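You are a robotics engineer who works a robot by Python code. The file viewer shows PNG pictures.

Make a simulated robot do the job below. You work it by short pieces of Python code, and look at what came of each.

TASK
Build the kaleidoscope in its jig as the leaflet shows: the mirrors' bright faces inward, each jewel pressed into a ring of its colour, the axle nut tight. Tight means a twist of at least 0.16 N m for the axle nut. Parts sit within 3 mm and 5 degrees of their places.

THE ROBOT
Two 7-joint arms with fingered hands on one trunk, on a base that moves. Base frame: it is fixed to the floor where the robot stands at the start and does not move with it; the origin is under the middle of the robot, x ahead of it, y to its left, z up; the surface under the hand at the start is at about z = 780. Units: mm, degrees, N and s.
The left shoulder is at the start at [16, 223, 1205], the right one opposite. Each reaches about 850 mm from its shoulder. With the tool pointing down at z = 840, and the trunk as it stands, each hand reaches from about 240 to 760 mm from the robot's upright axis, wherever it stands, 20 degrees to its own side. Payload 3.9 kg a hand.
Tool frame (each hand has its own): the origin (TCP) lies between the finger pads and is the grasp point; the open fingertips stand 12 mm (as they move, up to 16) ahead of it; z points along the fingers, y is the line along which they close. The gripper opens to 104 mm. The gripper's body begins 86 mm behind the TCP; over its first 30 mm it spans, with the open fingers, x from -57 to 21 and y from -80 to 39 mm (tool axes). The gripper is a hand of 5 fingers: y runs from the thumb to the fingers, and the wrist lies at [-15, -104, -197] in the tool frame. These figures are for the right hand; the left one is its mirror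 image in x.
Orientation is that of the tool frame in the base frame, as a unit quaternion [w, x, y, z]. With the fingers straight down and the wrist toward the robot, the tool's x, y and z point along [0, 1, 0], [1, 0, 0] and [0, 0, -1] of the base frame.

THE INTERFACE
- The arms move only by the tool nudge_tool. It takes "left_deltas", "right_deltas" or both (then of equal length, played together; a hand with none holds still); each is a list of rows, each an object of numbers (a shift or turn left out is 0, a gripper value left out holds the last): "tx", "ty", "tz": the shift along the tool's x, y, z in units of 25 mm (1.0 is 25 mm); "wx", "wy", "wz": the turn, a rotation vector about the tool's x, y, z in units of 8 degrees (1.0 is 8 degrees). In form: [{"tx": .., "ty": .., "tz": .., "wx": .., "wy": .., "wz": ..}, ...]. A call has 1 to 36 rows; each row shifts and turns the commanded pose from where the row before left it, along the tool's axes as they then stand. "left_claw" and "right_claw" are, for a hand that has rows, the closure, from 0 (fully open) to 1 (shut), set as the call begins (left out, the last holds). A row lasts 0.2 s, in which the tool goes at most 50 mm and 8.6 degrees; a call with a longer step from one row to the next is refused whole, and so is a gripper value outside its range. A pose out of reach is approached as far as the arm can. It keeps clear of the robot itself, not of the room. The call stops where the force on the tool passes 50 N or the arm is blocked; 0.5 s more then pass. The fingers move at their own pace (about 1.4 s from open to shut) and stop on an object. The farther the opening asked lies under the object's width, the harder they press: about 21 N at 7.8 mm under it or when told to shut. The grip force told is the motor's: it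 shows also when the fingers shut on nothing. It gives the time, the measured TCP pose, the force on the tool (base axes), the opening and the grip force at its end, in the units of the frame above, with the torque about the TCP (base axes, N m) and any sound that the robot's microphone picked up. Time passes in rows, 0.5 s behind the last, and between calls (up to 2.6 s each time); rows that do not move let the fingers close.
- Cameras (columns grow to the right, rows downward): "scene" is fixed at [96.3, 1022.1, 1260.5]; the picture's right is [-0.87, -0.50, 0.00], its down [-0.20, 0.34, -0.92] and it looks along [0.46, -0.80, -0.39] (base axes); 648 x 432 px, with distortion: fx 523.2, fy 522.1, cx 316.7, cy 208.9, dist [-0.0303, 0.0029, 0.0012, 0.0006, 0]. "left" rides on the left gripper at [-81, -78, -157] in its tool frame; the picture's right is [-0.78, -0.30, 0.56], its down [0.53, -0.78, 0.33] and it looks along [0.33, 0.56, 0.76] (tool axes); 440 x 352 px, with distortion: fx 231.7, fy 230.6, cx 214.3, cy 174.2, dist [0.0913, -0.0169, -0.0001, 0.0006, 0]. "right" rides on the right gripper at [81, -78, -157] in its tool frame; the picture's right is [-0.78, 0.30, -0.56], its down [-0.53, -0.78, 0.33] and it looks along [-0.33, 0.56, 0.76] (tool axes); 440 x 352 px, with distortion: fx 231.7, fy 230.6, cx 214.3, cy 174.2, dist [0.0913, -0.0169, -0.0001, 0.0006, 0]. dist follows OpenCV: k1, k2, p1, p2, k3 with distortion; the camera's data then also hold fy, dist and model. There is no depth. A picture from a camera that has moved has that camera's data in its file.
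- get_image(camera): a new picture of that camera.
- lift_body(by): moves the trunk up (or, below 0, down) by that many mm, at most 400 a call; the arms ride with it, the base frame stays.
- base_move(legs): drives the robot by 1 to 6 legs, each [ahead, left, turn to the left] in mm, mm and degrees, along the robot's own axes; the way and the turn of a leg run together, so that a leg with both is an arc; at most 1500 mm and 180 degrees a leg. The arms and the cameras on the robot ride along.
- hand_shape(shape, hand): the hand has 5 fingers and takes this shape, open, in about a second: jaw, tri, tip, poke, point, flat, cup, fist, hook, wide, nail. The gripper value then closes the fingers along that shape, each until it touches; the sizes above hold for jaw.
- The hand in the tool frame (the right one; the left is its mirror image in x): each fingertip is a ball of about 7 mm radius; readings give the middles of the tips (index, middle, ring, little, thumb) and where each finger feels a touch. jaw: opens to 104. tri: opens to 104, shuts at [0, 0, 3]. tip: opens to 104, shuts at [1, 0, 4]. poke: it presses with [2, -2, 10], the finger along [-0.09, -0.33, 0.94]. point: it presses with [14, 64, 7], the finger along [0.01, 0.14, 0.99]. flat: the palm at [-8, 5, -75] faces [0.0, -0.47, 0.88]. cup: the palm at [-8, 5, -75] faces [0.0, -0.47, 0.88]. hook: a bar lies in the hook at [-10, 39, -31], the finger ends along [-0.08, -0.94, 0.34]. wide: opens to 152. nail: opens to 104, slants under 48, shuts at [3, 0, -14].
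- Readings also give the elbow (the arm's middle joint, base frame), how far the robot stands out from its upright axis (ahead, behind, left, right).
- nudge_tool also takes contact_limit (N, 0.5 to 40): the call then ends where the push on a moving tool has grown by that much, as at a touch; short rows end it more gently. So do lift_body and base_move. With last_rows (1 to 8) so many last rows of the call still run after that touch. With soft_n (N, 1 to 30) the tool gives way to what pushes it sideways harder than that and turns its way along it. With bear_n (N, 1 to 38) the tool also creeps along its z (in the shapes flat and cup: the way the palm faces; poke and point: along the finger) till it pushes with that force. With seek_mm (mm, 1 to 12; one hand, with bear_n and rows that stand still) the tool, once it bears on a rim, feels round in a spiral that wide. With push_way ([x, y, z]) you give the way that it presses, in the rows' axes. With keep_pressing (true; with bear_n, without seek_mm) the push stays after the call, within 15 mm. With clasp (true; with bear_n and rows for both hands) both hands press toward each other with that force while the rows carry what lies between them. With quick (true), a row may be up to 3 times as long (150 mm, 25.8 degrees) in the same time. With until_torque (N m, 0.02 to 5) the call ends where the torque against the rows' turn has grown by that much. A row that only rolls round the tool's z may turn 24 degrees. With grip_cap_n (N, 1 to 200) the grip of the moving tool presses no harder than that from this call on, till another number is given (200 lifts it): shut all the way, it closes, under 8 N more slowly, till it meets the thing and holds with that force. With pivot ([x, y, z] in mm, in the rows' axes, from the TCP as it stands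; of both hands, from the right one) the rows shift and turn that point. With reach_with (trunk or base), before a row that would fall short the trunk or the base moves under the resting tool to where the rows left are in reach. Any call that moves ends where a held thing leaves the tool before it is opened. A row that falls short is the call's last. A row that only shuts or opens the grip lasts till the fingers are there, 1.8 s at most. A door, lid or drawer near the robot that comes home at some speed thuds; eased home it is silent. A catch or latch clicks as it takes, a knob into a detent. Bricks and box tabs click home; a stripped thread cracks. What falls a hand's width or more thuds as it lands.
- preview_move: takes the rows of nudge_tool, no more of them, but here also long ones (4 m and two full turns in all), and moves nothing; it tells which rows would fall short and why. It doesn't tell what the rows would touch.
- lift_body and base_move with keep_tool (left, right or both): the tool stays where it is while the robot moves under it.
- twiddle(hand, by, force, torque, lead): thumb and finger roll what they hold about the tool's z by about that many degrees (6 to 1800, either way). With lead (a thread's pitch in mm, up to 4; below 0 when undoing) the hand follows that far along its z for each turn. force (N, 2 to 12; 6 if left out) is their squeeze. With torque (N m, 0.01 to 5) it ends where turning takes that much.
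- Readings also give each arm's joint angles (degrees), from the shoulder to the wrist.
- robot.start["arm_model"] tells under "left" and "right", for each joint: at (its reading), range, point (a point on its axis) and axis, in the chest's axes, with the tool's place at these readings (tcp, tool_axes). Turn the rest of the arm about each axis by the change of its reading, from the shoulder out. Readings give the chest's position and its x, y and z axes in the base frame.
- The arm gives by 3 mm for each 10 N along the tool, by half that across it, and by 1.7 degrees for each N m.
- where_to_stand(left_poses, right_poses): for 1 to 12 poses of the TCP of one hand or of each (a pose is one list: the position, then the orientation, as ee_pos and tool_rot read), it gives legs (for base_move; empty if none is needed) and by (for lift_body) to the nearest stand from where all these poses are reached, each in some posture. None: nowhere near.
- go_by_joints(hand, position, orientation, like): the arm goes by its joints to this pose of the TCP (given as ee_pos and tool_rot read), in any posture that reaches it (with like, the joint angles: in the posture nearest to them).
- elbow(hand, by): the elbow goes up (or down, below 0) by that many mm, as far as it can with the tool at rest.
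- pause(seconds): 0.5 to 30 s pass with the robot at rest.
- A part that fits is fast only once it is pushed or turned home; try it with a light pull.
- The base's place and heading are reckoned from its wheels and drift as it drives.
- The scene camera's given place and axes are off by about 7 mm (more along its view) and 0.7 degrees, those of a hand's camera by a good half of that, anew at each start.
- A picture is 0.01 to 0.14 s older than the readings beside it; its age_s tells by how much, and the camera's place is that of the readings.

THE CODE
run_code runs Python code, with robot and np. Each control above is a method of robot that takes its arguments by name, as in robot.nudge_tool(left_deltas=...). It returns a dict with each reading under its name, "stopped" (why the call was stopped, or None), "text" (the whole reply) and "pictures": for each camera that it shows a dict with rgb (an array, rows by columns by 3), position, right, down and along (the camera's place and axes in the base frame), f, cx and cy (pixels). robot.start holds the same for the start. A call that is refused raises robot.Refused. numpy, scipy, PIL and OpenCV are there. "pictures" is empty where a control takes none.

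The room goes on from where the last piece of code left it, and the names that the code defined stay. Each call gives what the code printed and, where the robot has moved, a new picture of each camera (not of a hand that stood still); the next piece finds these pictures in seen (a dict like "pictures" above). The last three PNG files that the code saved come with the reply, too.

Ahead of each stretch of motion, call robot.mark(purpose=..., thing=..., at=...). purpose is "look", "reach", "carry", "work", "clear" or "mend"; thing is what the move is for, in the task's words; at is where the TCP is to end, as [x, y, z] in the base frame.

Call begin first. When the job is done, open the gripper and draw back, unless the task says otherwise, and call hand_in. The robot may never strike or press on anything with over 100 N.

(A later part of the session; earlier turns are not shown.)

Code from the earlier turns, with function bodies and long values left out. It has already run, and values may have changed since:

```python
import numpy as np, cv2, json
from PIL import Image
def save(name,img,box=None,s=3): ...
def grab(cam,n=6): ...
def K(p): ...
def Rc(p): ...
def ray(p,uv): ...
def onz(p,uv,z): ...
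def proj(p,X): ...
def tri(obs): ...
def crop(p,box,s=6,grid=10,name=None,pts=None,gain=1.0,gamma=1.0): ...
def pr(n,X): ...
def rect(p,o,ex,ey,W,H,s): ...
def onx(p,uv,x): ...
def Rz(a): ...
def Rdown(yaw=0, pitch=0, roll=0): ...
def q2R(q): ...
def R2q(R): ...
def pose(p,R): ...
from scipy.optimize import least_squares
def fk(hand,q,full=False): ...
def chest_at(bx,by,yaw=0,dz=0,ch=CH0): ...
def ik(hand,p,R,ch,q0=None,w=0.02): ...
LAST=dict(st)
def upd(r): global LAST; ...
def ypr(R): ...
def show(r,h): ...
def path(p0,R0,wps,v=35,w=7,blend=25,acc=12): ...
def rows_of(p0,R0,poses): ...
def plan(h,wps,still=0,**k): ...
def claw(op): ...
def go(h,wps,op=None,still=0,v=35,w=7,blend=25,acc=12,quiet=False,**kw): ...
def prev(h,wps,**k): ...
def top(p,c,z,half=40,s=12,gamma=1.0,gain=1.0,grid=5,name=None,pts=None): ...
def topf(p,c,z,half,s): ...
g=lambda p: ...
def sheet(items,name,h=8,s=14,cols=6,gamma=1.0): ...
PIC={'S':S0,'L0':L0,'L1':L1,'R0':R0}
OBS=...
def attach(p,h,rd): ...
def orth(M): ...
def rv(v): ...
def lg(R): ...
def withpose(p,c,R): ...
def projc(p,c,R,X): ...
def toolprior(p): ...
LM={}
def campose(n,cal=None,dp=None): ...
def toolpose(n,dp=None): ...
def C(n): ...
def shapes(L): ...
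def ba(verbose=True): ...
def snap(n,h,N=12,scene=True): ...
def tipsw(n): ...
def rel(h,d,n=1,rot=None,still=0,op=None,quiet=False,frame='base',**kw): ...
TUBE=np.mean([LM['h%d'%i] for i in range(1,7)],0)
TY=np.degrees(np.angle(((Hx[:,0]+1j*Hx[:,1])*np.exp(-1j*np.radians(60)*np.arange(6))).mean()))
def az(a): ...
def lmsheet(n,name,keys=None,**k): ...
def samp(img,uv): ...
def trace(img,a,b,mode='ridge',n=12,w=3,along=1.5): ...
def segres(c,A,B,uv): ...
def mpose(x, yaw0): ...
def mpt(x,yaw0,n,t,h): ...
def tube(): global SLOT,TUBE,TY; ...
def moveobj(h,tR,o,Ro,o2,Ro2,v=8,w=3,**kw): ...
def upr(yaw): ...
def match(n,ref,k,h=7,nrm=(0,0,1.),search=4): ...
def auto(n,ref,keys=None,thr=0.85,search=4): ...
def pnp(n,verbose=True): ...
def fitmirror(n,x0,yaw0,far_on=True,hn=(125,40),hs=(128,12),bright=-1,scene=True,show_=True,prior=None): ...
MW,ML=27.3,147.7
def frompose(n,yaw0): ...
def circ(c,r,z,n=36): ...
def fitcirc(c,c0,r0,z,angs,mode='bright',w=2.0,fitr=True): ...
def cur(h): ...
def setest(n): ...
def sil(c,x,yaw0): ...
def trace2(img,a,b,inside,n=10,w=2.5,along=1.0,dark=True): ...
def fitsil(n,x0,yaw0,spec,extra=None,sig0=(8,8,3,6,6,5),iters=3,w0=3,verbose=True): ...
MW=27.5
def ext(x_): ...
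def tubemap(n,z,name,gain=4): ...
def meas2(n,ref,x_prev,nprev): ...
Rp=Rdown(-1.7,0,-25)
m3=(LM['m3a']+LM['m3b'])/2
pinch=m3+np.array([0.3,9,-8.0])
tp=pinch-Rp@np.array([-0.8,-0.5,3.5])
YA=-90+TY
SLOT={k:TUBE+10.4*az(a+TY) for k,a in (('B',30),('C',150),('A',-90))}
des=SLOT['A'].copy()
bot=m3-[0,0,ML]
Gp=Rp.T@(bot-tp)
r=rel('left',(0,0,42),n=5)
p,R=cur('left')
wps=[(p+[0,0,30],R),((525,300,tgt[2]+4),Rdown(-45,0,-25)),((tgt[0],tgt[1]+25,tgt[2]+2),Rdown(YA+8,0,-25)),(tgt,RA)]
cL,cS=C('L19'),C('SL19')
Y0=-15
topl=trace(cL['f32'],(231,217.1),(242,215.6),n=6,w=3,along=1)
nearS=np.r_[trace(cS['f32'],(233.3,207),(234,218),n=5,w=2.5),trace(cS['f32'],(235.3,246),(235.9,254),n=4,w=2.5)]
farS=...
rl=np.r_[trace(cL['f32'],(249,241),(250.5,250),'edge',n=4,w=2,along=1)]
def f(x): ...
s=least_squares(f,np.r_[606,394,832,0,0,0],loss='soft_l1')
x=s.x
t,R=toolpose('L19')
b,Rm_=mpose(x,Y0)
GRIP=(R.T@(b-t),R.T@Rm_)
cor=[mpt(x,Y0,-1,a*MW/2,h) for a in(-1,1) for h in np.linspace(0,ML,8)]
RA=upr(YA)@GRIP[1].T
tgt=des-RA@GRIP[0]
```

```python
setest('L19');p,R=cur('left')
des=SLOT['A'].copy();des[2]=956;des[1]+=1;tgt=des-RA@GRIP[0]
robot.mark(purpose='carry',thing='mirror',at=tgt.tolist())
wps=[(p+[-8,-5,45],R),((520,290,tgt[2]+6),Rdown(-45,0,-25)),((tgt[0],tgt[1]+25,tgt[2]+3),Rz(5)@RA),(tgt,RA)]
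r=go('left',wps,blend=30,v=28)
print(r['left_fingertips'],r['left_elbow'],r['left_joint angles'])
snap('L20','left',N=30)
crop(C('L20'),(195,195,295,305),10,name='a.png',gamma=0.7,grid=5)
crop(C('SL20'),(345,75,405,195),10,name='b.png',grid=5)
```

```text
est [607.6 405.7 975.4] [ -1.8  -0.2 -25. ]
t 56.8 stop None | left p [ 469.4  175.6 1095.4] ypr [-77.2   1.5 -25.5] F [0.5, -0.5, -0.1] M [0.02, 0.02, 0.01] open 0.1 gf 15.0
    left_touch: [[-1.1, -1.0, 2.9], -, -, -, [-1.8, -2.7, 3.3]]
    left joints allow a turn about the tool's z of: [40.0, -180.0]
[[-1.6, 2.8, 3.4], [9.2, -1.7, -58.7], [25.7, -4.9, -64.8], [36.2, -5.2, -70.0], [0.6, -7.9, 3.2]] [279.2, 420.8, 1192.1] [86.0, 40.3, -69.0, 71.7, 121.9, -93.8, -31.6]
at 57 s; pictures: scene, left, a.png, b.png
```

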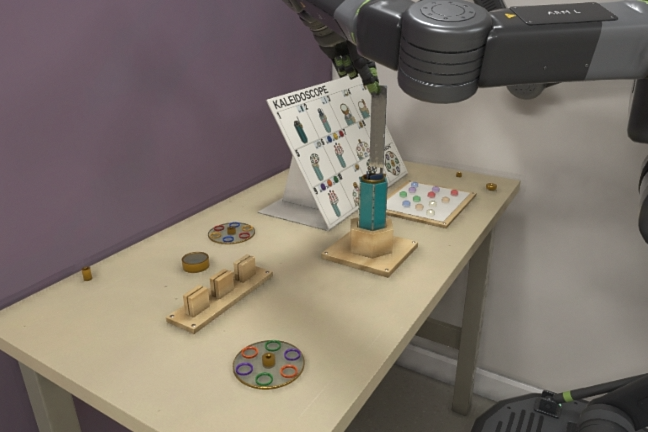

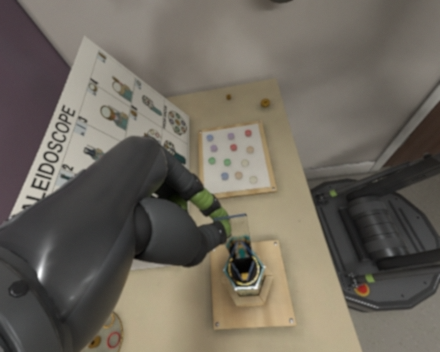

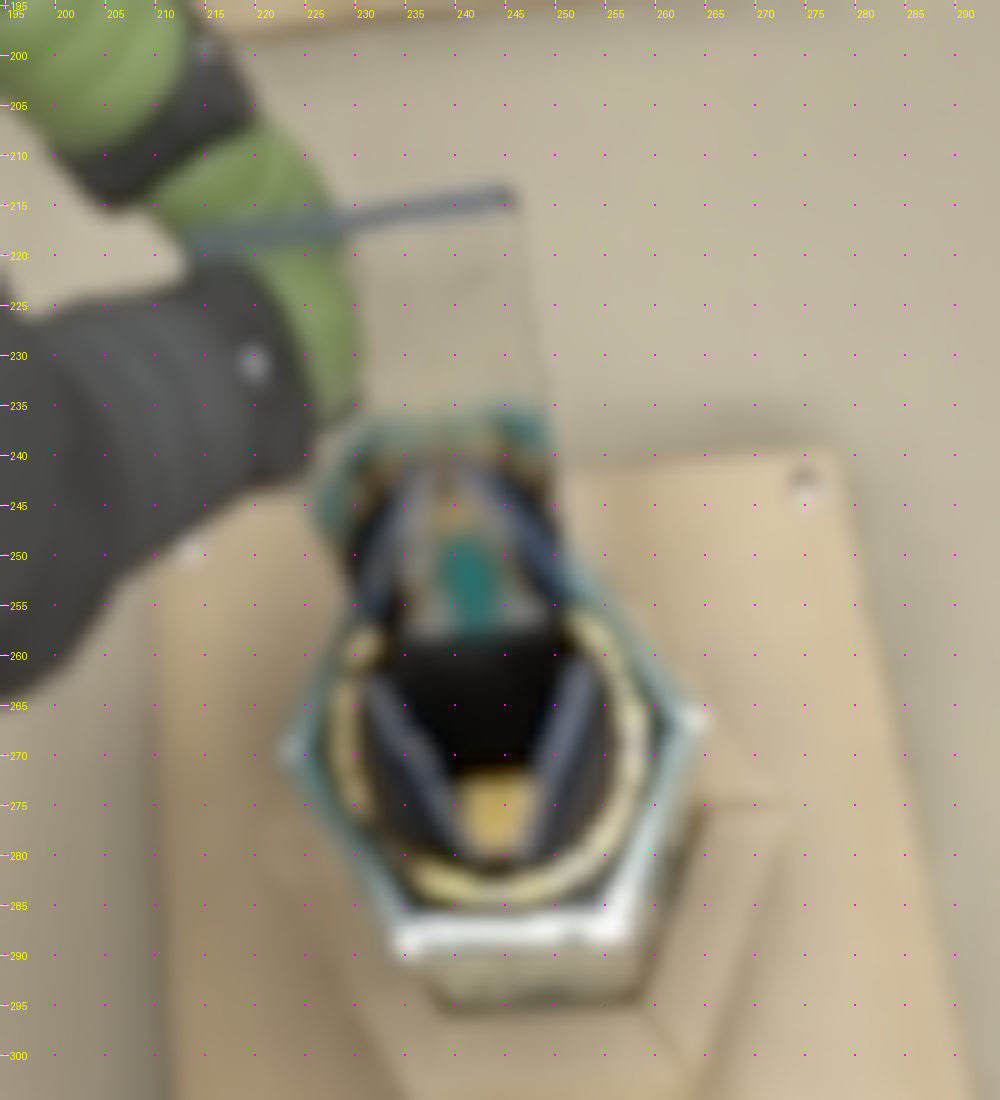

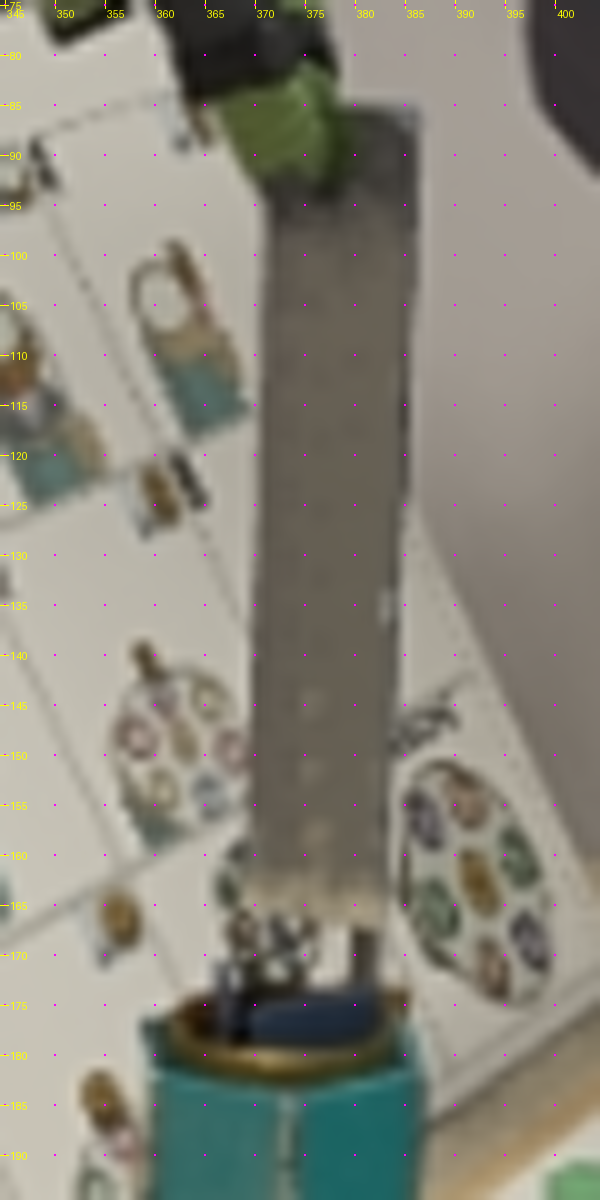

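```python
OBS['L20']={'j4':(275.0,242.9),'h1':(223.9,269.5),'h2':(235.5,288.5),'h3':(255.6,287.2),'h4':(264,266.3)}
pnp('L20')
lmsheet('L20','a.png',keys=['j1','j2','j3','j4','h1','h2','h3','h4','t1','t2','t3','BR','TR','BL'],gamma=0.8)
crop(C('L20'),(190,80,290,205),9,name='b.png',grid=10)
```

```text
L20 dp [ 0.97 -0.16 -0.02  0.08 -0.03  0.  ] rms 0.37 {'j4': [0.2, 0.7], 'h3': [0.7, -0.3]}
at 57 s; pictures: a.png, b.png
```

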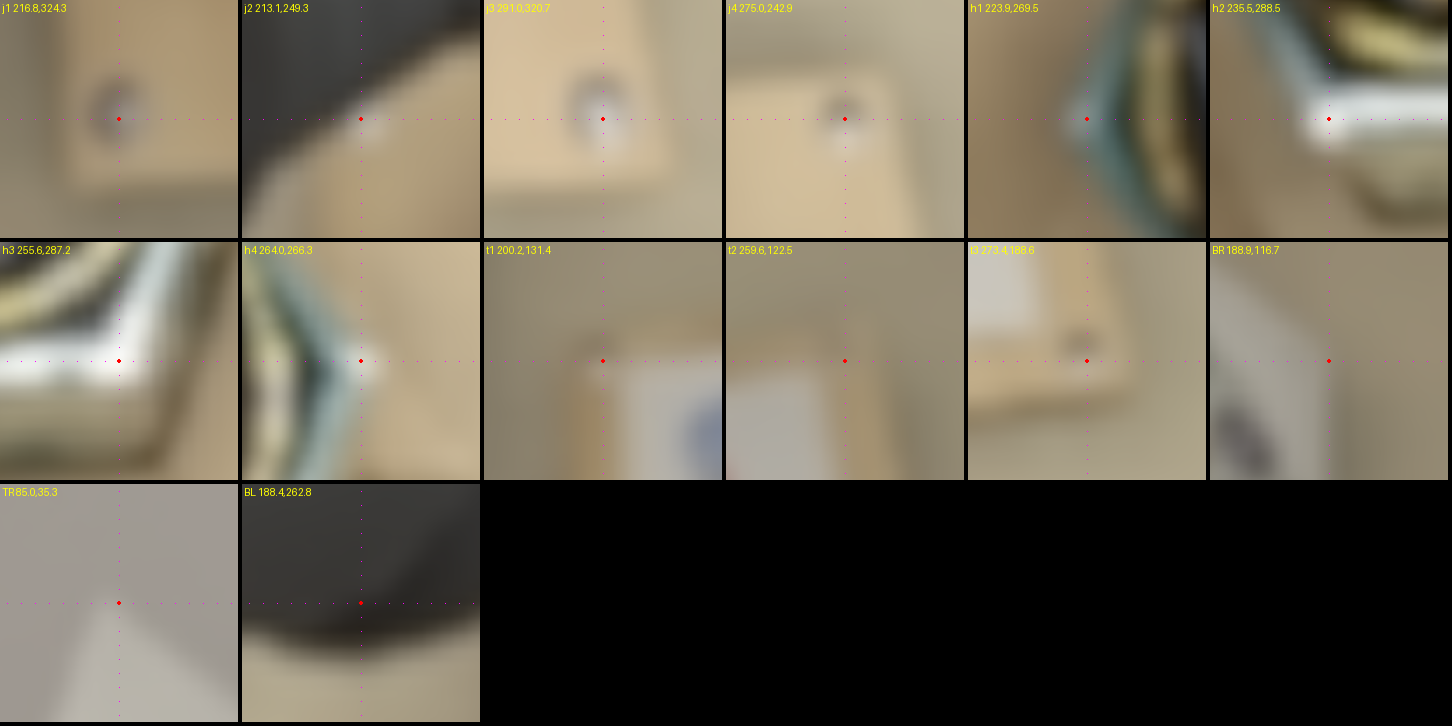

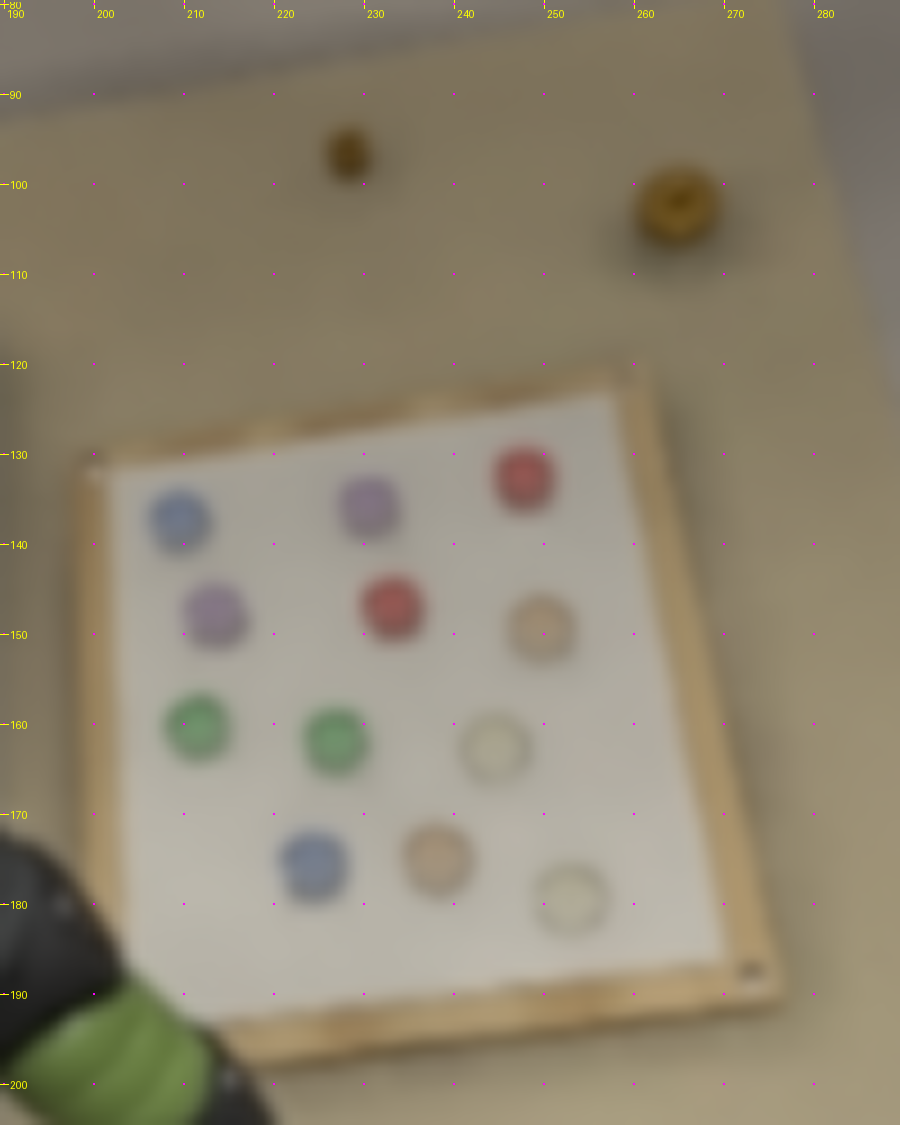

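```python
JS={'B1':(413.8,184.2),'P1':(411.6,189.3),'G1':(402.6,193.8),'P2':(435.2,188.7),'R1':(430.8,194.1),'R2':(453.6,192.2),'G2':(416,198.2),'O1':(445,199.3),'Y1':(432,203),'B2':(405.7,203.2),'O2':(418.7,206.6),'Y2':(429.8,212),'spS':(458.4,174.0),'nut':(490.6,186.3)}
J20={'B1':(209.6,137.6),'P1':(213.5,148),'G1':(211.5,160.3),'P2':(230.6,136),'R1':(233.2,147.2),'R2':(247.8,132.9),'G2':(226.9,161.8),'O1':(249.7,149.3),'Y1':(244.5,162.7),'B2':(224.4,175.9),'O2':(238.2,175.1),'Y2':(253,179.4),'spS':(228.3,96.7),'nut':(264.9,102.6)}
OBS['S'].update(JS);OBS['L20'].update(J20)
OBS['L20'].update({'j1':(216.7,323.9),'j3':(290.9,320.5),'j4':(275.0,243.1),'t1':(200,131.3),'t3':(273.0,188.1),'BR':(188.8,115.8),'TR':(84.2,34.8),'h3':(256,287.4),'h1':(223.6,269.4)})
OBS['R0'].update({'B1':(51,255.2),'P1':(21,250.3),'P2':(15.8,293)})
for n in ('L6','L12','L13','L14'): OBS.pop(n,None)
ba();tube();print(TUBE,TY,LM['axle'])
for k in JS: pr(k,LM[k])
SLOT={k:TUBE+10.4*az(a+TY) for k,a in (('B',30),('C',150),('A',-90))};YA=-90+TY
cL,cS=C('L20'),C('SL20')
def fit3(n,x0,bl0,refl,scb,sig0=(5,5,3,3,3,3),hs=((20,125),(30,135))):
    cL,cS=C(n),C('S'+n);x=np.array(x0,float)
    topl=trace(cL['f32'],(232,216.3),(242,214.7),n=6,w=3,along=1)
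    bl=trace2(cL['f32'][...,1:].copy(),bl0[0],bl0[1],(241,240),n=6,w=2.2,dark=False) if bl0 else None
    for it in range(3):
        T=[]
        for side in (0,1):
            nt=sil(cS,x,YA)[side];T.append((nt,trace2(cS['f32'],proj(cS,mpt(x,YA,*nt,hs[side][0])),proj(cS,mpt(x,YA,*nt,hs[side][1])),proj(cS,mpt(x,YA,0,0,70)),n=16,w=2.5 if it==0 else 2)))
        def f(x):
            M=lambda n_,t,h:mpt(x,YA,n_,t,h);W=MW/2;r=[]
            r.append(segres(cL,M(0,-W,ML),M(0,W,ML),topl)/.2)
            if bl is not None: r.append(segres(cL,M(-1,-W,0),M(-1,W,0),bl)/.25)
            for nt,pts in T: r.append(segres(cS,M(*nt,0),M(*nt,ML),pts)/.25)
            if scb is not None: r.append(segres(cS,M(-1,-W,0),M(-1,W,0),scb)/.3)
            r.append(segres(cL,M(-1,-W,0),M(-1,-W,ML),np.array([(246.3,216),(249,233)]))/.5)
            p0=M(-1,0,0);nn=mpose(x,YA)[1][:,0]
            for A,B,uv in refl:
                rf=lambda X:X-2*((X-p0)@nn)*nn;r.append(segres(cL,rf(A),rf(B),uv)/.3)
            return np.concatenate(r+[(x-x0)/np.array(sig0)])
        s=least_squares(f,x,loss='soft_l1');x=s.x
    print(x,'sd',np.sqrt(np.diag(np.linalg.inv(s.jac.T@s.jac))));print(np.round(s.fun,1))
    print('n,t',(x[:3]-TUBE)@az(YA),(x[:3]-TUBE)@az(YA+90));return x,bl,T,topl
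def bright(img,a,b,n=4): return trace(-img[...,2:],a,b,n=n,w=2.5,along=1)
Bl=bright(cL['f32'],(233.2,264.8),(239.5,276.5));Cl=bright(cL['f32'],(252,264),(247.8,276));Br=bright(cL['f32'],(231.7,253),(235.5,245.5));Cr=bright(cL['f32'],(248.8,251),(244.3,244.5))
B3=onz(cL,Bl,943);C3=onz(cL,Cl,943)
print('B n',(B3-TUBE)@az(30+TY),'C n',(C3-TUBE)@az(150+TY))
x0=frompose('L20',YA);print('grip',x0)
scb=np.array([(371,165.6),(380.5,167.2)])
x,bl,T,topl=fit3('L20',x0,((237,258.3),(247,257.6)),[],scb)
x_,_,_,_=fit3('L20',x0,((237,258.3),(247,257.6)),[(B3[0],B3[-1],Br),(C3[0],C3[-1],Cr)],scb)
cor=[mpt(x,YA,-1,a*MW/2,h) for a in(-1,1) for h in np.linspace(0,ML,8)]
crop(cL,(215,205,275,295),13,name='a.png',gamma=0.7,grid=5,pts=np.r_[proj(cL,cor),Bl,Cl,Br,Cr,bl])
crop(cS,(355,75,400,190),10,name='b.png',grid=5,pts=np.r_[proj(cS,cor),T[0][1],T[1][1],scb])
```

```text
S rms 0.20 {'BR': (-0.2, -0.9), 'm2b': (-0.6, 0.0)}
L0 rms 0.29 {'r4': (0.4, 0.7), 'BL': (-0.3, 0.6), 'm1b': (-0.5, -0.2)}
L1 rms 0.26 {'h5': (0.5, -0.0)}
R0 rms 0.09 {}
L2 rms 0.31 {'r1': (-0.6, -1.3)}
L4 rms 0.16 {}
L5 rms 0.19 {}
L8 rms 0.25 {'spL': (-0.4, -0.6)}
L9 rms 0.13 {}
L10 rms 0.16 {'h6': (-0.1, -0.5)}
L11 rms 0.17 {}
L17 rms 0.11 {}
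L18 rms 0.10 {}
L19 rms 0.12 {}
L20 rms 0.16 {}
tool obs S L2 [ 0.2 -1. ]
tool obs S L2 [ 0.1 -0.7]
scene [-0.36 -1.15 -1.89  0.27 -0.55 -0.15]
left [-2.57 -0.44 -3.88  0.25  0.21  0.14]
right [ 2.46 -1.04 -4.14  0.1   0.16  0.04]
L17 [ 0.25 -0.48 -0.21  0.06  0.02  0.  ]
L18 [0.13 0.78 0.06 0.04 0.02 0.03]
L19 [-0.7  -1.26 -0.18 -0.08  0.04  0.03]
L20 [ 0.34 -0.19  0.02  0.05 -0.   -0.01]
[458.82 190.39 932.05] -1.7894487741556564 [457.14 155.77 995.08]
B1 [ 502.9 -171.6  794.2]
P1 [ 495.2 -133.7  794.6]
G1 [503.6 -94.7 794.9]
P2 [ 445.5 -164.2  794.7]
R1 [ 443.4 -124.2  795.2]
R2 [ 399.2 -163.   794.9]
G2 [465.1 -81.8 795.5]
O1 [ 403.5 -108.3  795.2]
Y1 [422.5 -70.3 795.8]
B2 [475.9 -42.6 794.9]
O2 [442.9 -38.7 794.5]
Y2 [410.7 -20.4 794.8]
spS [ 432.9 -325.4  785.7]
nut [ 333.9 -268.7  787.1]
B n [ 9.77  9.98 10.19 10.76] C n [ 9.91 10.06 10.06  9.71]
grip [458.7  179.17 955.96  -0.11   0.3    0.16]
[457.22 180.19 953.19   0.69   0.22   2.62] sd [0.32 0.19 0.47 0.08 0.21 0.91]
[-0.3  0.3  0.2  0.  -0.1 -0.4  0.3  0.3  0.1 -0.3 -0.1 -0.6 -0.8 -1.   4.1  0.3  0.7  0.3 -0.4 -0.9 -0.   1.7  1.   0.5 -0.1 -0.   2.1  1.4 -0.9  0.3 -0.3
 -0.7 -0.8 -0.   1.   0.7  0.5  0.6  0.1 -0.6 -0.5  0.1 -0.5 -6.8  0.3 -0.1 -1.4 -0.9 -0.3  0.2 -0.9  0.3 -0.   0.8]
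n,t 10.245650949586475 -1.2787640142828802
[457.31 179.97 952.88   0.69   0.24   1.57] sd [0.32 0.17 0.49 0.08 0.21 0.57]
[-0.7  0.1  0.1  0.1  0.2 -0.  -0.5 -0.4 -0.4 -0.7 -0.3 -0.7 -0.6 -0.9  3.4  0.4  0.9  0.5 -0.1 -0.7  0.1  1.9  1.2  0.7  0.2  0.1  2.4  1.6 -1.3  0.1 -0.5
 -0.9 -1.  -0.3  0.8  0.6  0.4  0.4 -0.1 -0.8 -0.7 -0.1 -0.4 -6.1  0.6  0.4 -1.1 -0.6 -1.8 -3.   0.4  2.3  2.2  2.1  0.2  0.1 -0.3  0.2 -1.   0.3 -0.   0.5]
n,t 10.462312148382862 -1.186232548891996
at 57 s; pictures: a.png, b.png
```

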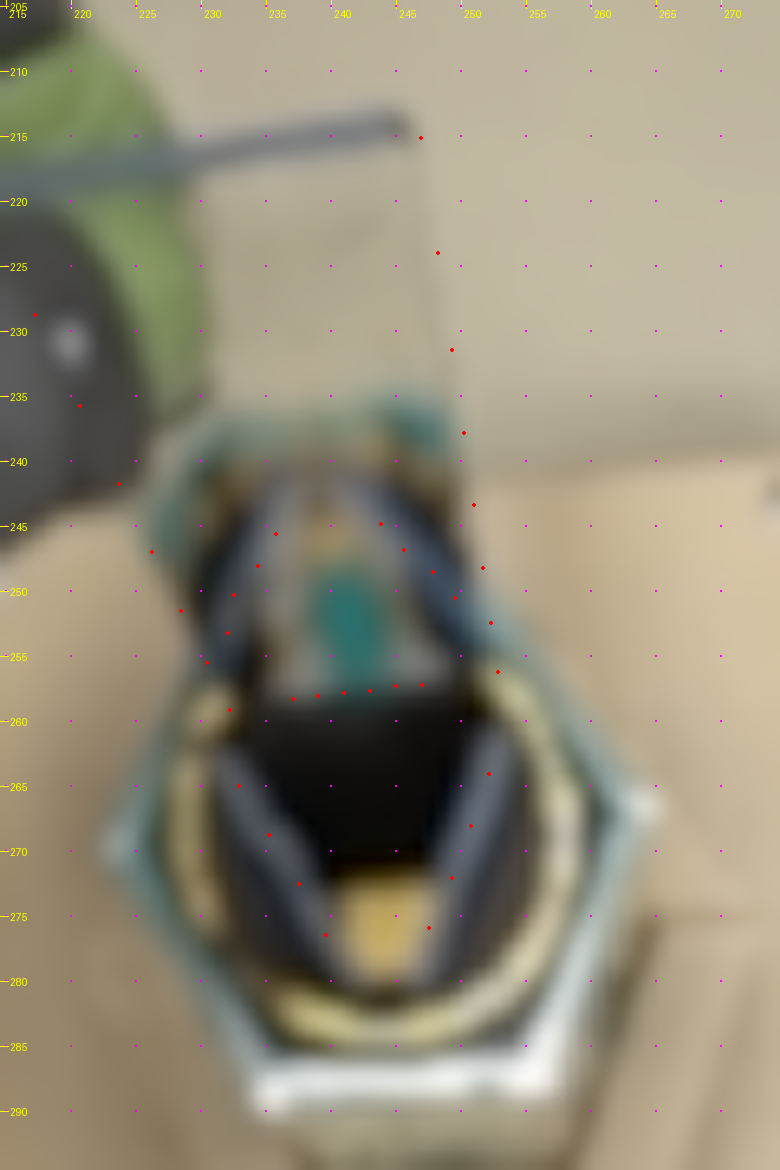

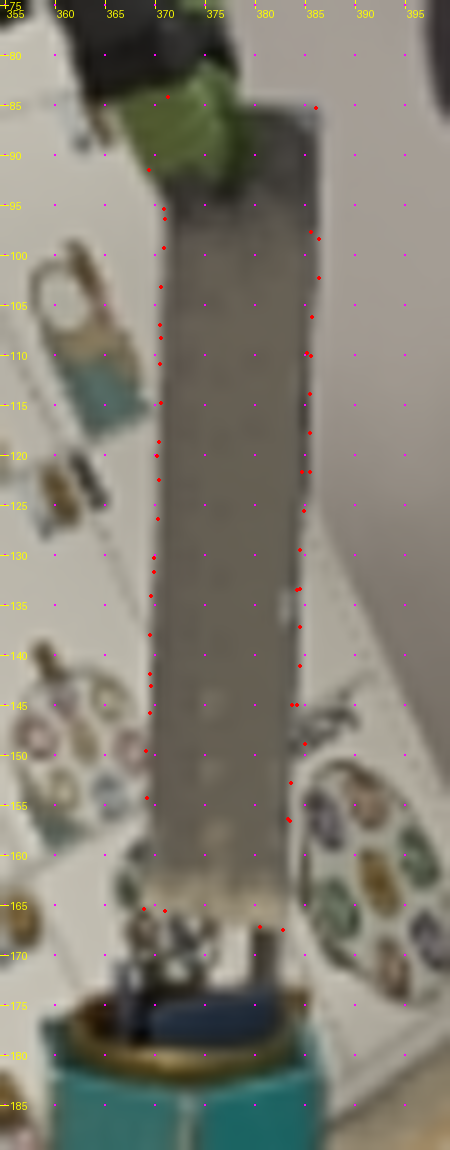

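```python
xm=np.r_[x_[:3],0.69,0.24,1.8];xm[:3]+=0.1*az(YA+90)
t,R=toolpose('L20');b,Rm_=mpose(xm,YA);GRIP=(R.T@(b-t),R.T@Rm_)
des=SLOT['A'].copy();des[2]=941
moveobj('left',(t,R),b,Rm_,des,upr(YA),v=4)
snap('L21','left',N=30)
auto('L21','L20',thr=.85);pnp('L21')
x0=frompose('L21',YA);print('grip',x0,'n,t',(x0[:3]-TUBE)@az(YA),(x0[:3]-TUBE)@az(YA+90))
cL,cS=C('L21'),C('SL21')
cor=[mpt(x0,YA,-1,a*MW/2,h) for a in(-1,1) for h in np.linspace(0,ML,8)]
crop(cL,(215,205,275,295),13,name='a.png',gamma=0.6,grid=5,pts=np.r_[proj(cL,cor)])
crop(cS,(355,85,400,190),11,name='b.png',grid=5,pts=np.r_[proj(cS,cor)])
```

```text
t 57.7 stop None | left p [ 469.1  177.6 1083.7] ypr [-78.8   1.3 -25.1] F [-0.5, 0.4, -0.8] M [0.01, 0.01, 0.02] open 0.1 gf 14.8
    left_touch: [[-1.3, -0.7, 3.1], -, -, -, [-1.2, -2.9, 3.3]]
    left joints allow a turn about the tool's z of: [40.0, -180.0]
L21 {'j4': 0.96, 'h1': 0.97, 'h2': 0.96, 'h3': 0.98, 'h4': 0.99, 'B1': 1.0, 'P1': 1.0, 'G1': 1.0, 'P2': 1.0, 'R1': 1.0, 'R2': 1.0, 'G2': 0.98, 'O1': 1.0, 'Y1': 0.97, 'B2': 0.99, 'O2': 0.99, 'Y2': 0.99, 'spS': 1.0, 'nut': 0.98, 'j1': 0.98, 'j3': 0.93, 't1': 0.99, 't3': 0.99, 'BR': 0.97, 'TR': 1.0}
L21 dp [ 0.02 -1.28  0.25 -0.02 -0.04  0.11] rms 0.20 {'BR': [0.2, 0.6]}
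grip [458.51 181.24 940.93   0.44  -0.33   0.35] n,t 9.156030321539916 -0.019858702063151594
at 58 s; pictures: scene, left, a.png, b.png
```

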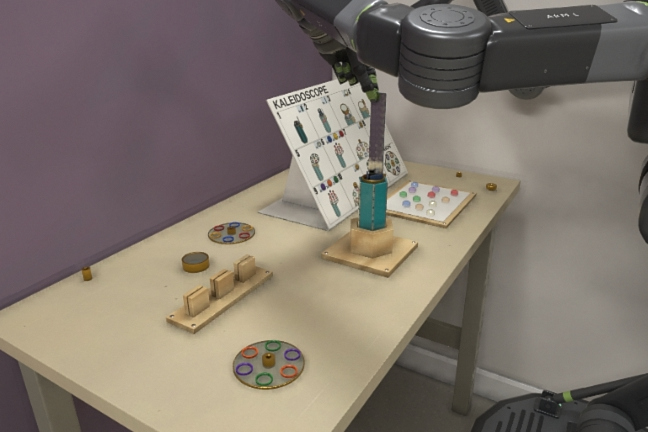

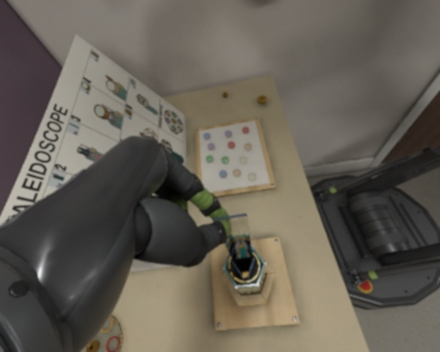

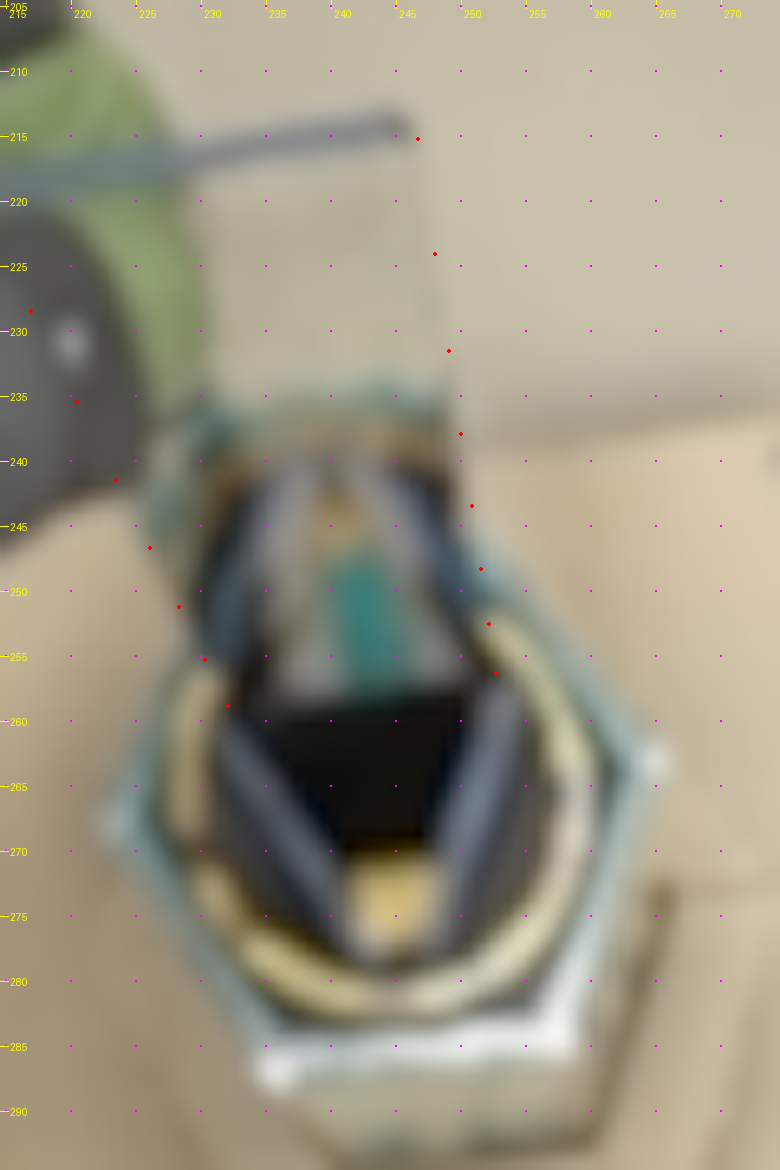

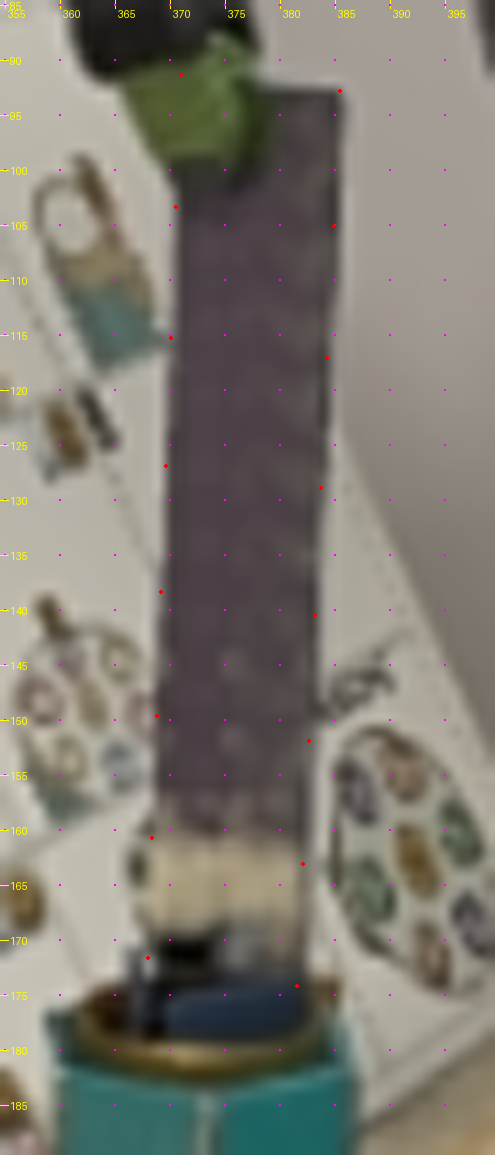

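```python
Bl=bright(cL['f32'],(233.2,262.5),(239.5,273.5));Cl=bright(cL['f32'],(253,261),(248.8,273.5))
B3=onz(cL,Bl,943);C3=onz(cL,Cl,943)
print('B n',(B3-TUBE)@az(30+TY),'C n',(C3-TUBE)@az(150+TY))
bl=trace2(cL['f32'][...,1:].copy(),(237,258.8),(248,257.8),(241,240),n=6,w=2.2,dark=False)
for z in (940,941,942):
    q=onz(cL,bl,z);print(z,'bright face n',(q-TUBE)@az(YA))
def reflpts(x,X):
    p0=mpt(x,YA,-1,0,0);nn=mpose(x,YA)[1][:,0];return X-2*((X-p0)@nn)[:,None]*nn
feat=np.r_[circ(TUBE,19.75,937.3,48),[TUBE+10.2*az(a+TY)+t_*az(a+TY+90)+[0,0,943-TUBE[2]] for a in(30,150) for t_ in np.linspace(-13.7,13.7,7)]]
feat=feat[(feat-TUBE)@az(YA)<7]
ims=[]
for dn in (-1,0,1.2):
    xx=x0.copy();xx[:3]+=dn*az(YA)
    ims.append(np.array(crop(cL,(222,228,266,290),12,gamma=0.6,grid=0,pts=np.r_[proj(cL,reflpts(xx,feat)),proj(cL,feat)])))
Image.fromarray(np.concatenate(ims,1)).save('a.png')
```

```text
B n [ 9.84  9.95 10.16 10.66] C n [10.17 10.23 10.29  9.91]
940 bright face n [8.28 8.21 8.12 8.28 8.4  8.28]
941 bright face n [8.08 8.   7.92 8.08 8.2  8.08]
942 bright face n [7.87 7.8  7.72 7.88 7.99 7.87]
at 58 s; pictures: a.png
```

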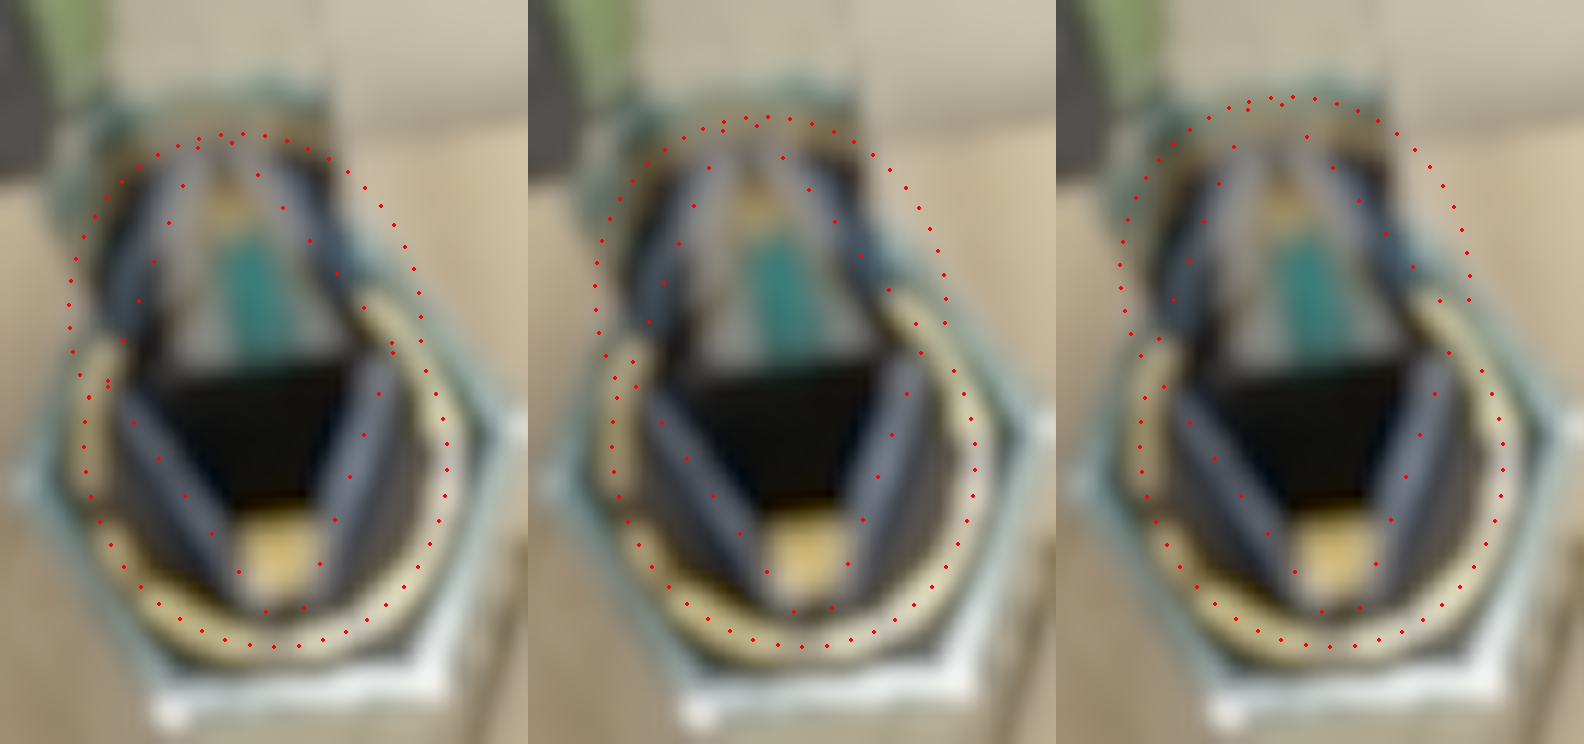

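```python
robot.mark(purpose='carry',thing='mirror',at=[469,176,955])
d=1.5*az(YA)
p,R=cur('left')
ps=[(p+d,R)]+[(p+d+[0,0,-2.5*i],R) for i in range(1,9)]
r=upd(robot.nudge_tool(left_deltas=rows_of(p,R,ps),contact_limit=1.5));show(r,'left')
snap('L22','left',N=30)
auto('L22','L21',thr=.85);pnp('L22')
x0=frompose('L22',YA);print('grip',x0,'n,t',(x0[:3]-TUBE)@az(YA),(x0[:3]-TUBE)@az(YA+90))
cL,cS=C('L22'),C('SL22')
ims=[]
for dn in (-1,0,1):
    xx=x0.copy();xx[:3]+=dn*az(YA)
    ims.append(np.array(crop(cL,(222,224,268,290),11,gamma=0.6,grid=0,pts=np.r_[proj(cL,reflpts(xx,feat)),proj(cL,feat)])))
Image.fromarray(np.concatenate(ims,1)).save('a.png')
```

```text
t 59.6 stop stopped in row 7 (left hand): the force on the tool changed by as much as was asked; the commanded pose now lies on the row's line, as far along as the tool got | left p [ 468.1  175.4 1074.6] ypr [-78.8   1.3 -25.1] F [1.0, -0.5, 1.2] M [0.0, 0.01, 0.01] open 0.1 gf 14.2
    left_touch: [[-1.2, -1.2, 3.1], -, -, -, [-0.8, -2.8, 3.5]]
    left joints allow a turn about the tool's z of: [40.0, -190.0]
    stopped in row 7 (left hand): the force on the tool changed by as much as was asked; the commanded pose now lies on the row's line, as far along as the tool got
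L22 {'j4': 0.97, 'h1': 0.94, 'h2': 0.97, 'h3': 0.99, 'h4': 0.99, 'B1': 1.0, 'P1': 1.0, 'G1': 1.0, 'P2': 1.0, 'R1': 1.0, 'R2': 1.0, 'G2': 0.98, 'O1': 1.0, 'Y1': 0.99, 'B2': 1.0, 'O2': 1.0, 'Y2': 0.99, 'spS': 1.0, 'nut': 0.99, 'j1': 0.97, 'j3': 0.9, 't1': 0.99, 't3': 0.99, 'BR': 0.99, 'TR': 1.0}
L22 dp [ 0.75 -1.6  -0.48 -0.04 -0.12  0.09] rms 0.18 {}
grip [458.47 177.93 931.31   0.4   -0.39   0.37] n,t 12.464193644936941 0.03778602583745969
at 60 s; pictures: scene, left, a.png
```

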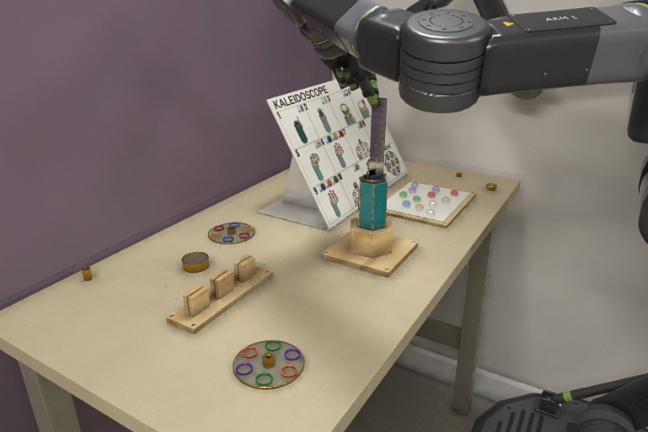

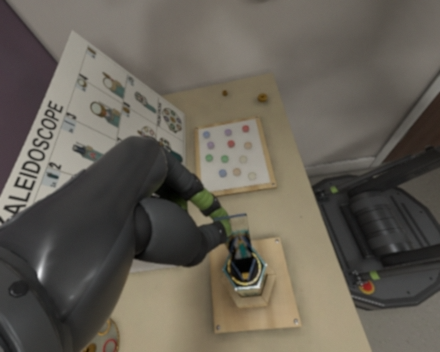

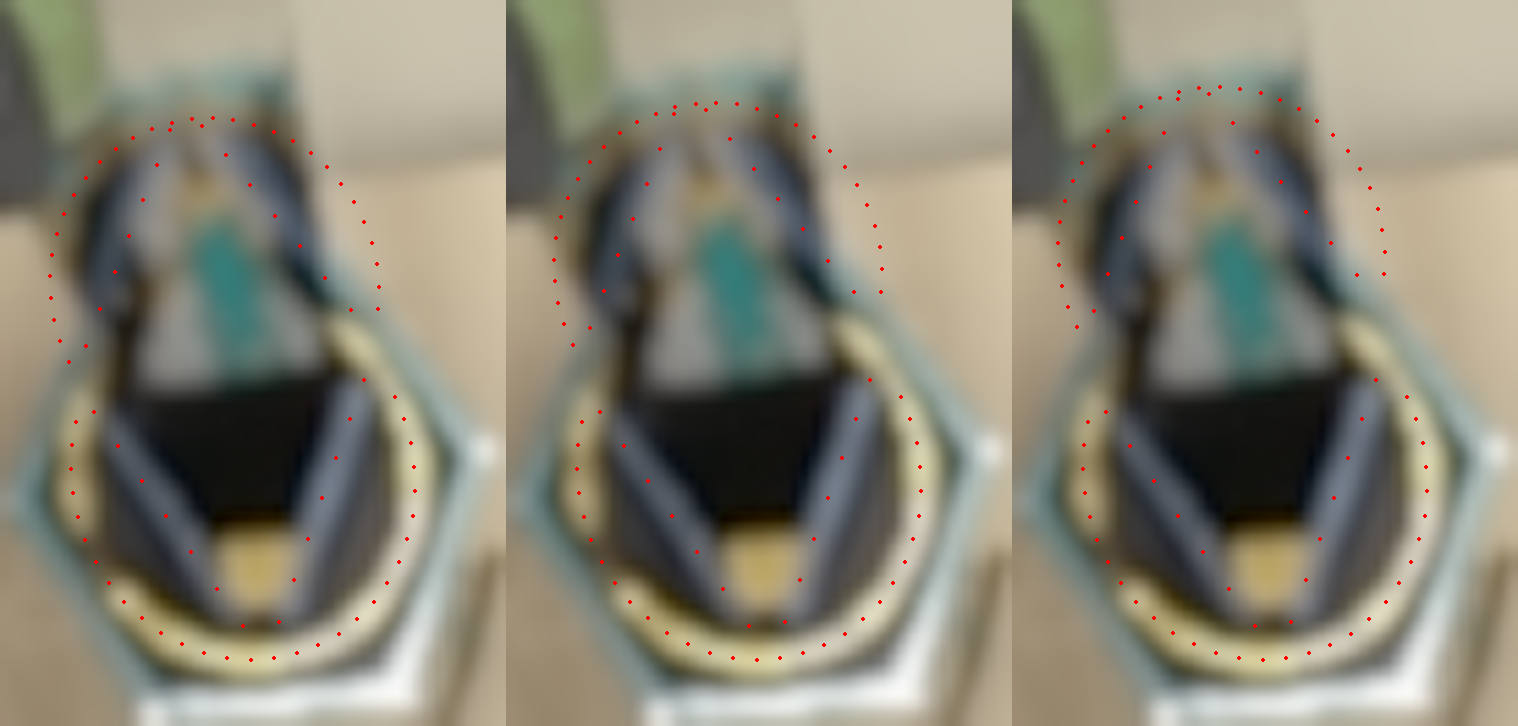

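```python
robot.mark(purpose='mend',thing='mirror',at=[468.5,176.5,1062])
d=-1.4*az(YA)
p,R=cur('left')
ps=[(p+[0,0,2],R),(p+d+[0,0,2.5],R),(p+d+[0,0,2],R)]+[(p+d+[0,0,2-2*i],R) for i in range(1,8)]
r=upd(robot.nudge_tool(left_deltas=rows_of(p,R,ps),contact_limit=2.0));show(r,'left')
snap('L23','left',N=30)
auto('L23','L22',thr=.85);pnp('L23')
x0=frompose('L23',YA);print('grip',x0,'n,t',(x0[:3]-TUBE)@az(YA),(x0[:3]-TUBE)@az(YA+90))
cL,cS=C('L23'),C('SL23')
ims=[]
for dn in (-1,0,1):
    xx=x0.copy();xx[:3]+=dn*az(YA)
    ims.append(np.array(crop(cL,(222,224,268,290),11,gamma=0.6,grid=0,pts=np.r_[proj(cL,reflpts(xx,feat)),proj(cL,feat)])))
Image.fromarray(np.concatenate(ims,1)).save('a.png')
```

```text
t 62.0 stop None | left p [ 468.5  176.6 1061.6] ypr [-78.8   1.3 -25.1] F [0.4, 0.0, 0.0] M [0.03, 0.02, 0.02] open 0.1 gf 15.4
    left_touch: [[-1.1, -1.9, 2.8], -, -, -, [-1.2, -3.1, 3.4]]
    left joints allow a turn about the tool's z of: [40.0, -190.0]
L23 {'j4': 0.99, 'h1': 0.93, 'h2': 0.97, 'h3': 0.99, 'h4': 0.98, 'B1': 0.99, 'P1': 0.99, 'G1': 1.0, 'P2': 1.0, 'R1': 1.0, 'R2': 1.0, 'G2': 1.0, 'O1': 1.0, 'Y1': 0.99, 'B2': 0.99, 'O2': 0.99, 'Y2': 0.99, 'spS': 1.0, 'nut': 0.99, 'j1': 0.99, 'j3': 0.97, 't1': 0.99, 't3': 0.98, 'BR': 0.99, 'TR': 1.0}
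L23 dp [ 0.29 -0.58 -0.06  0.   -0.1   0.12] rms 0.19 {}
grip [458.01 179.94 919.27   0.45  -0.36   0.35] n,t 10.471541507629132 -0.48291708924784527
at 62 s; pictures: scene, left, a.png
```

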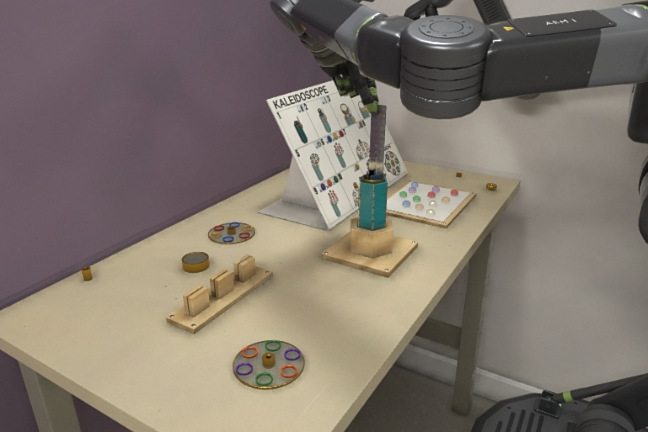

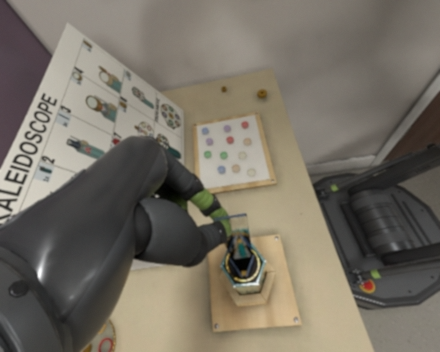

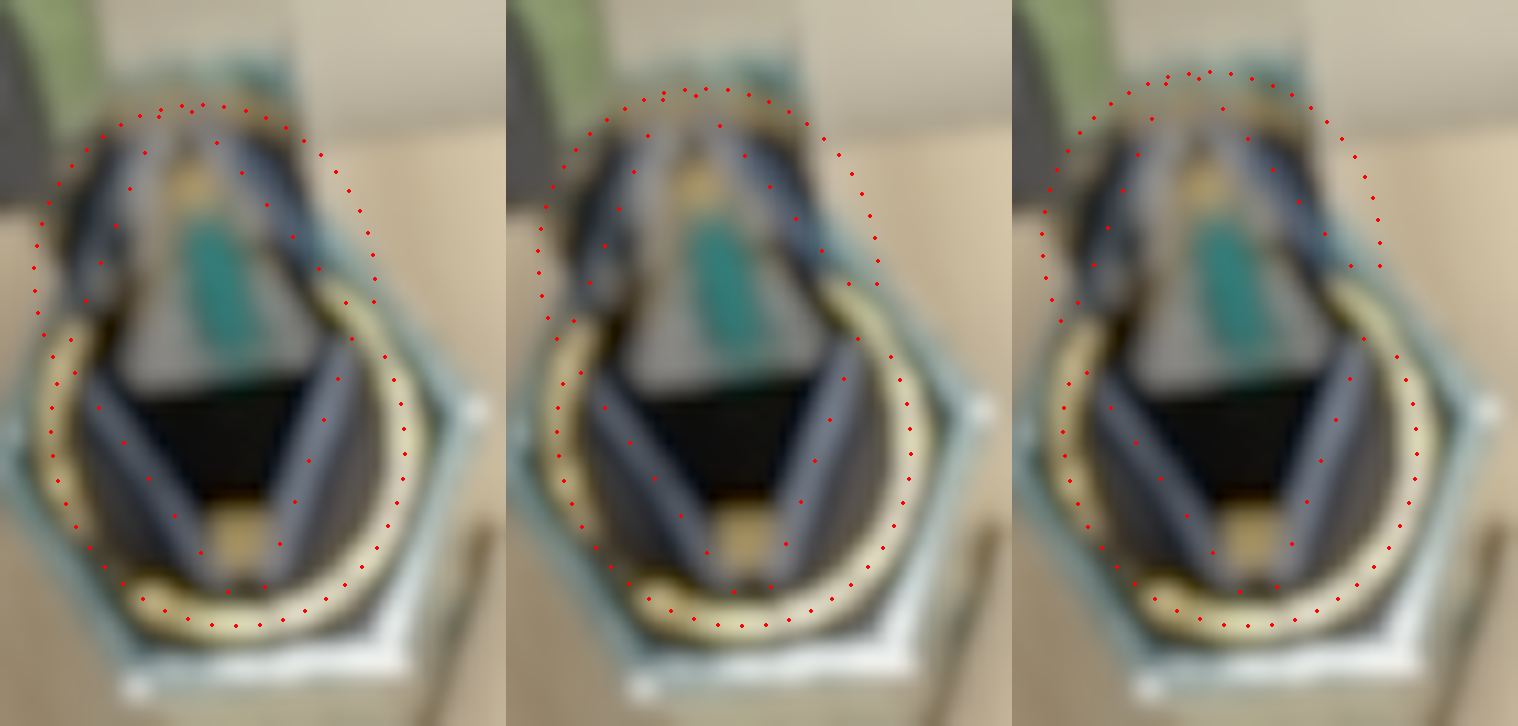

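```python
robot.mark(purpose='carry',thing='mirror',at=[468.5,176.5,955])
r=rel('left',(0,0,-(1061.6-955)),n=19,contact_limit=2.5)
print(LAST['left_fingertips'],LAST['left_elbow'])
snap('L24','left',N=12)
crop(C('L24'),(170,150,300,300),6,name='b.png',gamma=0.6,grid=10)
crop(C('SL24'),(330,120,420,210),9,name='c.png',grid=5)
```

```text
t 66.8 stop None | left p [470.4 176.8 954.4] ypr [-78.8   1.3 -25.1] F [-0.1, -0.2, -0.5] M [-0.01, -0.03, -0.01] open 0.1 gf 14.6
    left_touch: [[-2.1, -0.3, 3.7], -, -, -, [-2.1, -3.6, 2.5]]
    left joints allow a turn about the tool's z of: [50.0, -200.0]
[[-1.6, 2.4, 4.1], [9.2, -1.7, -58.7], [25.7, -4.9, -64.8], [36.2, -5.2, -70.0], [-1.4, -8.1, 3.5]] [267.7, 419.4, 1129.7]
at 67 s; pictures: scene, left, b.png, c.png
```

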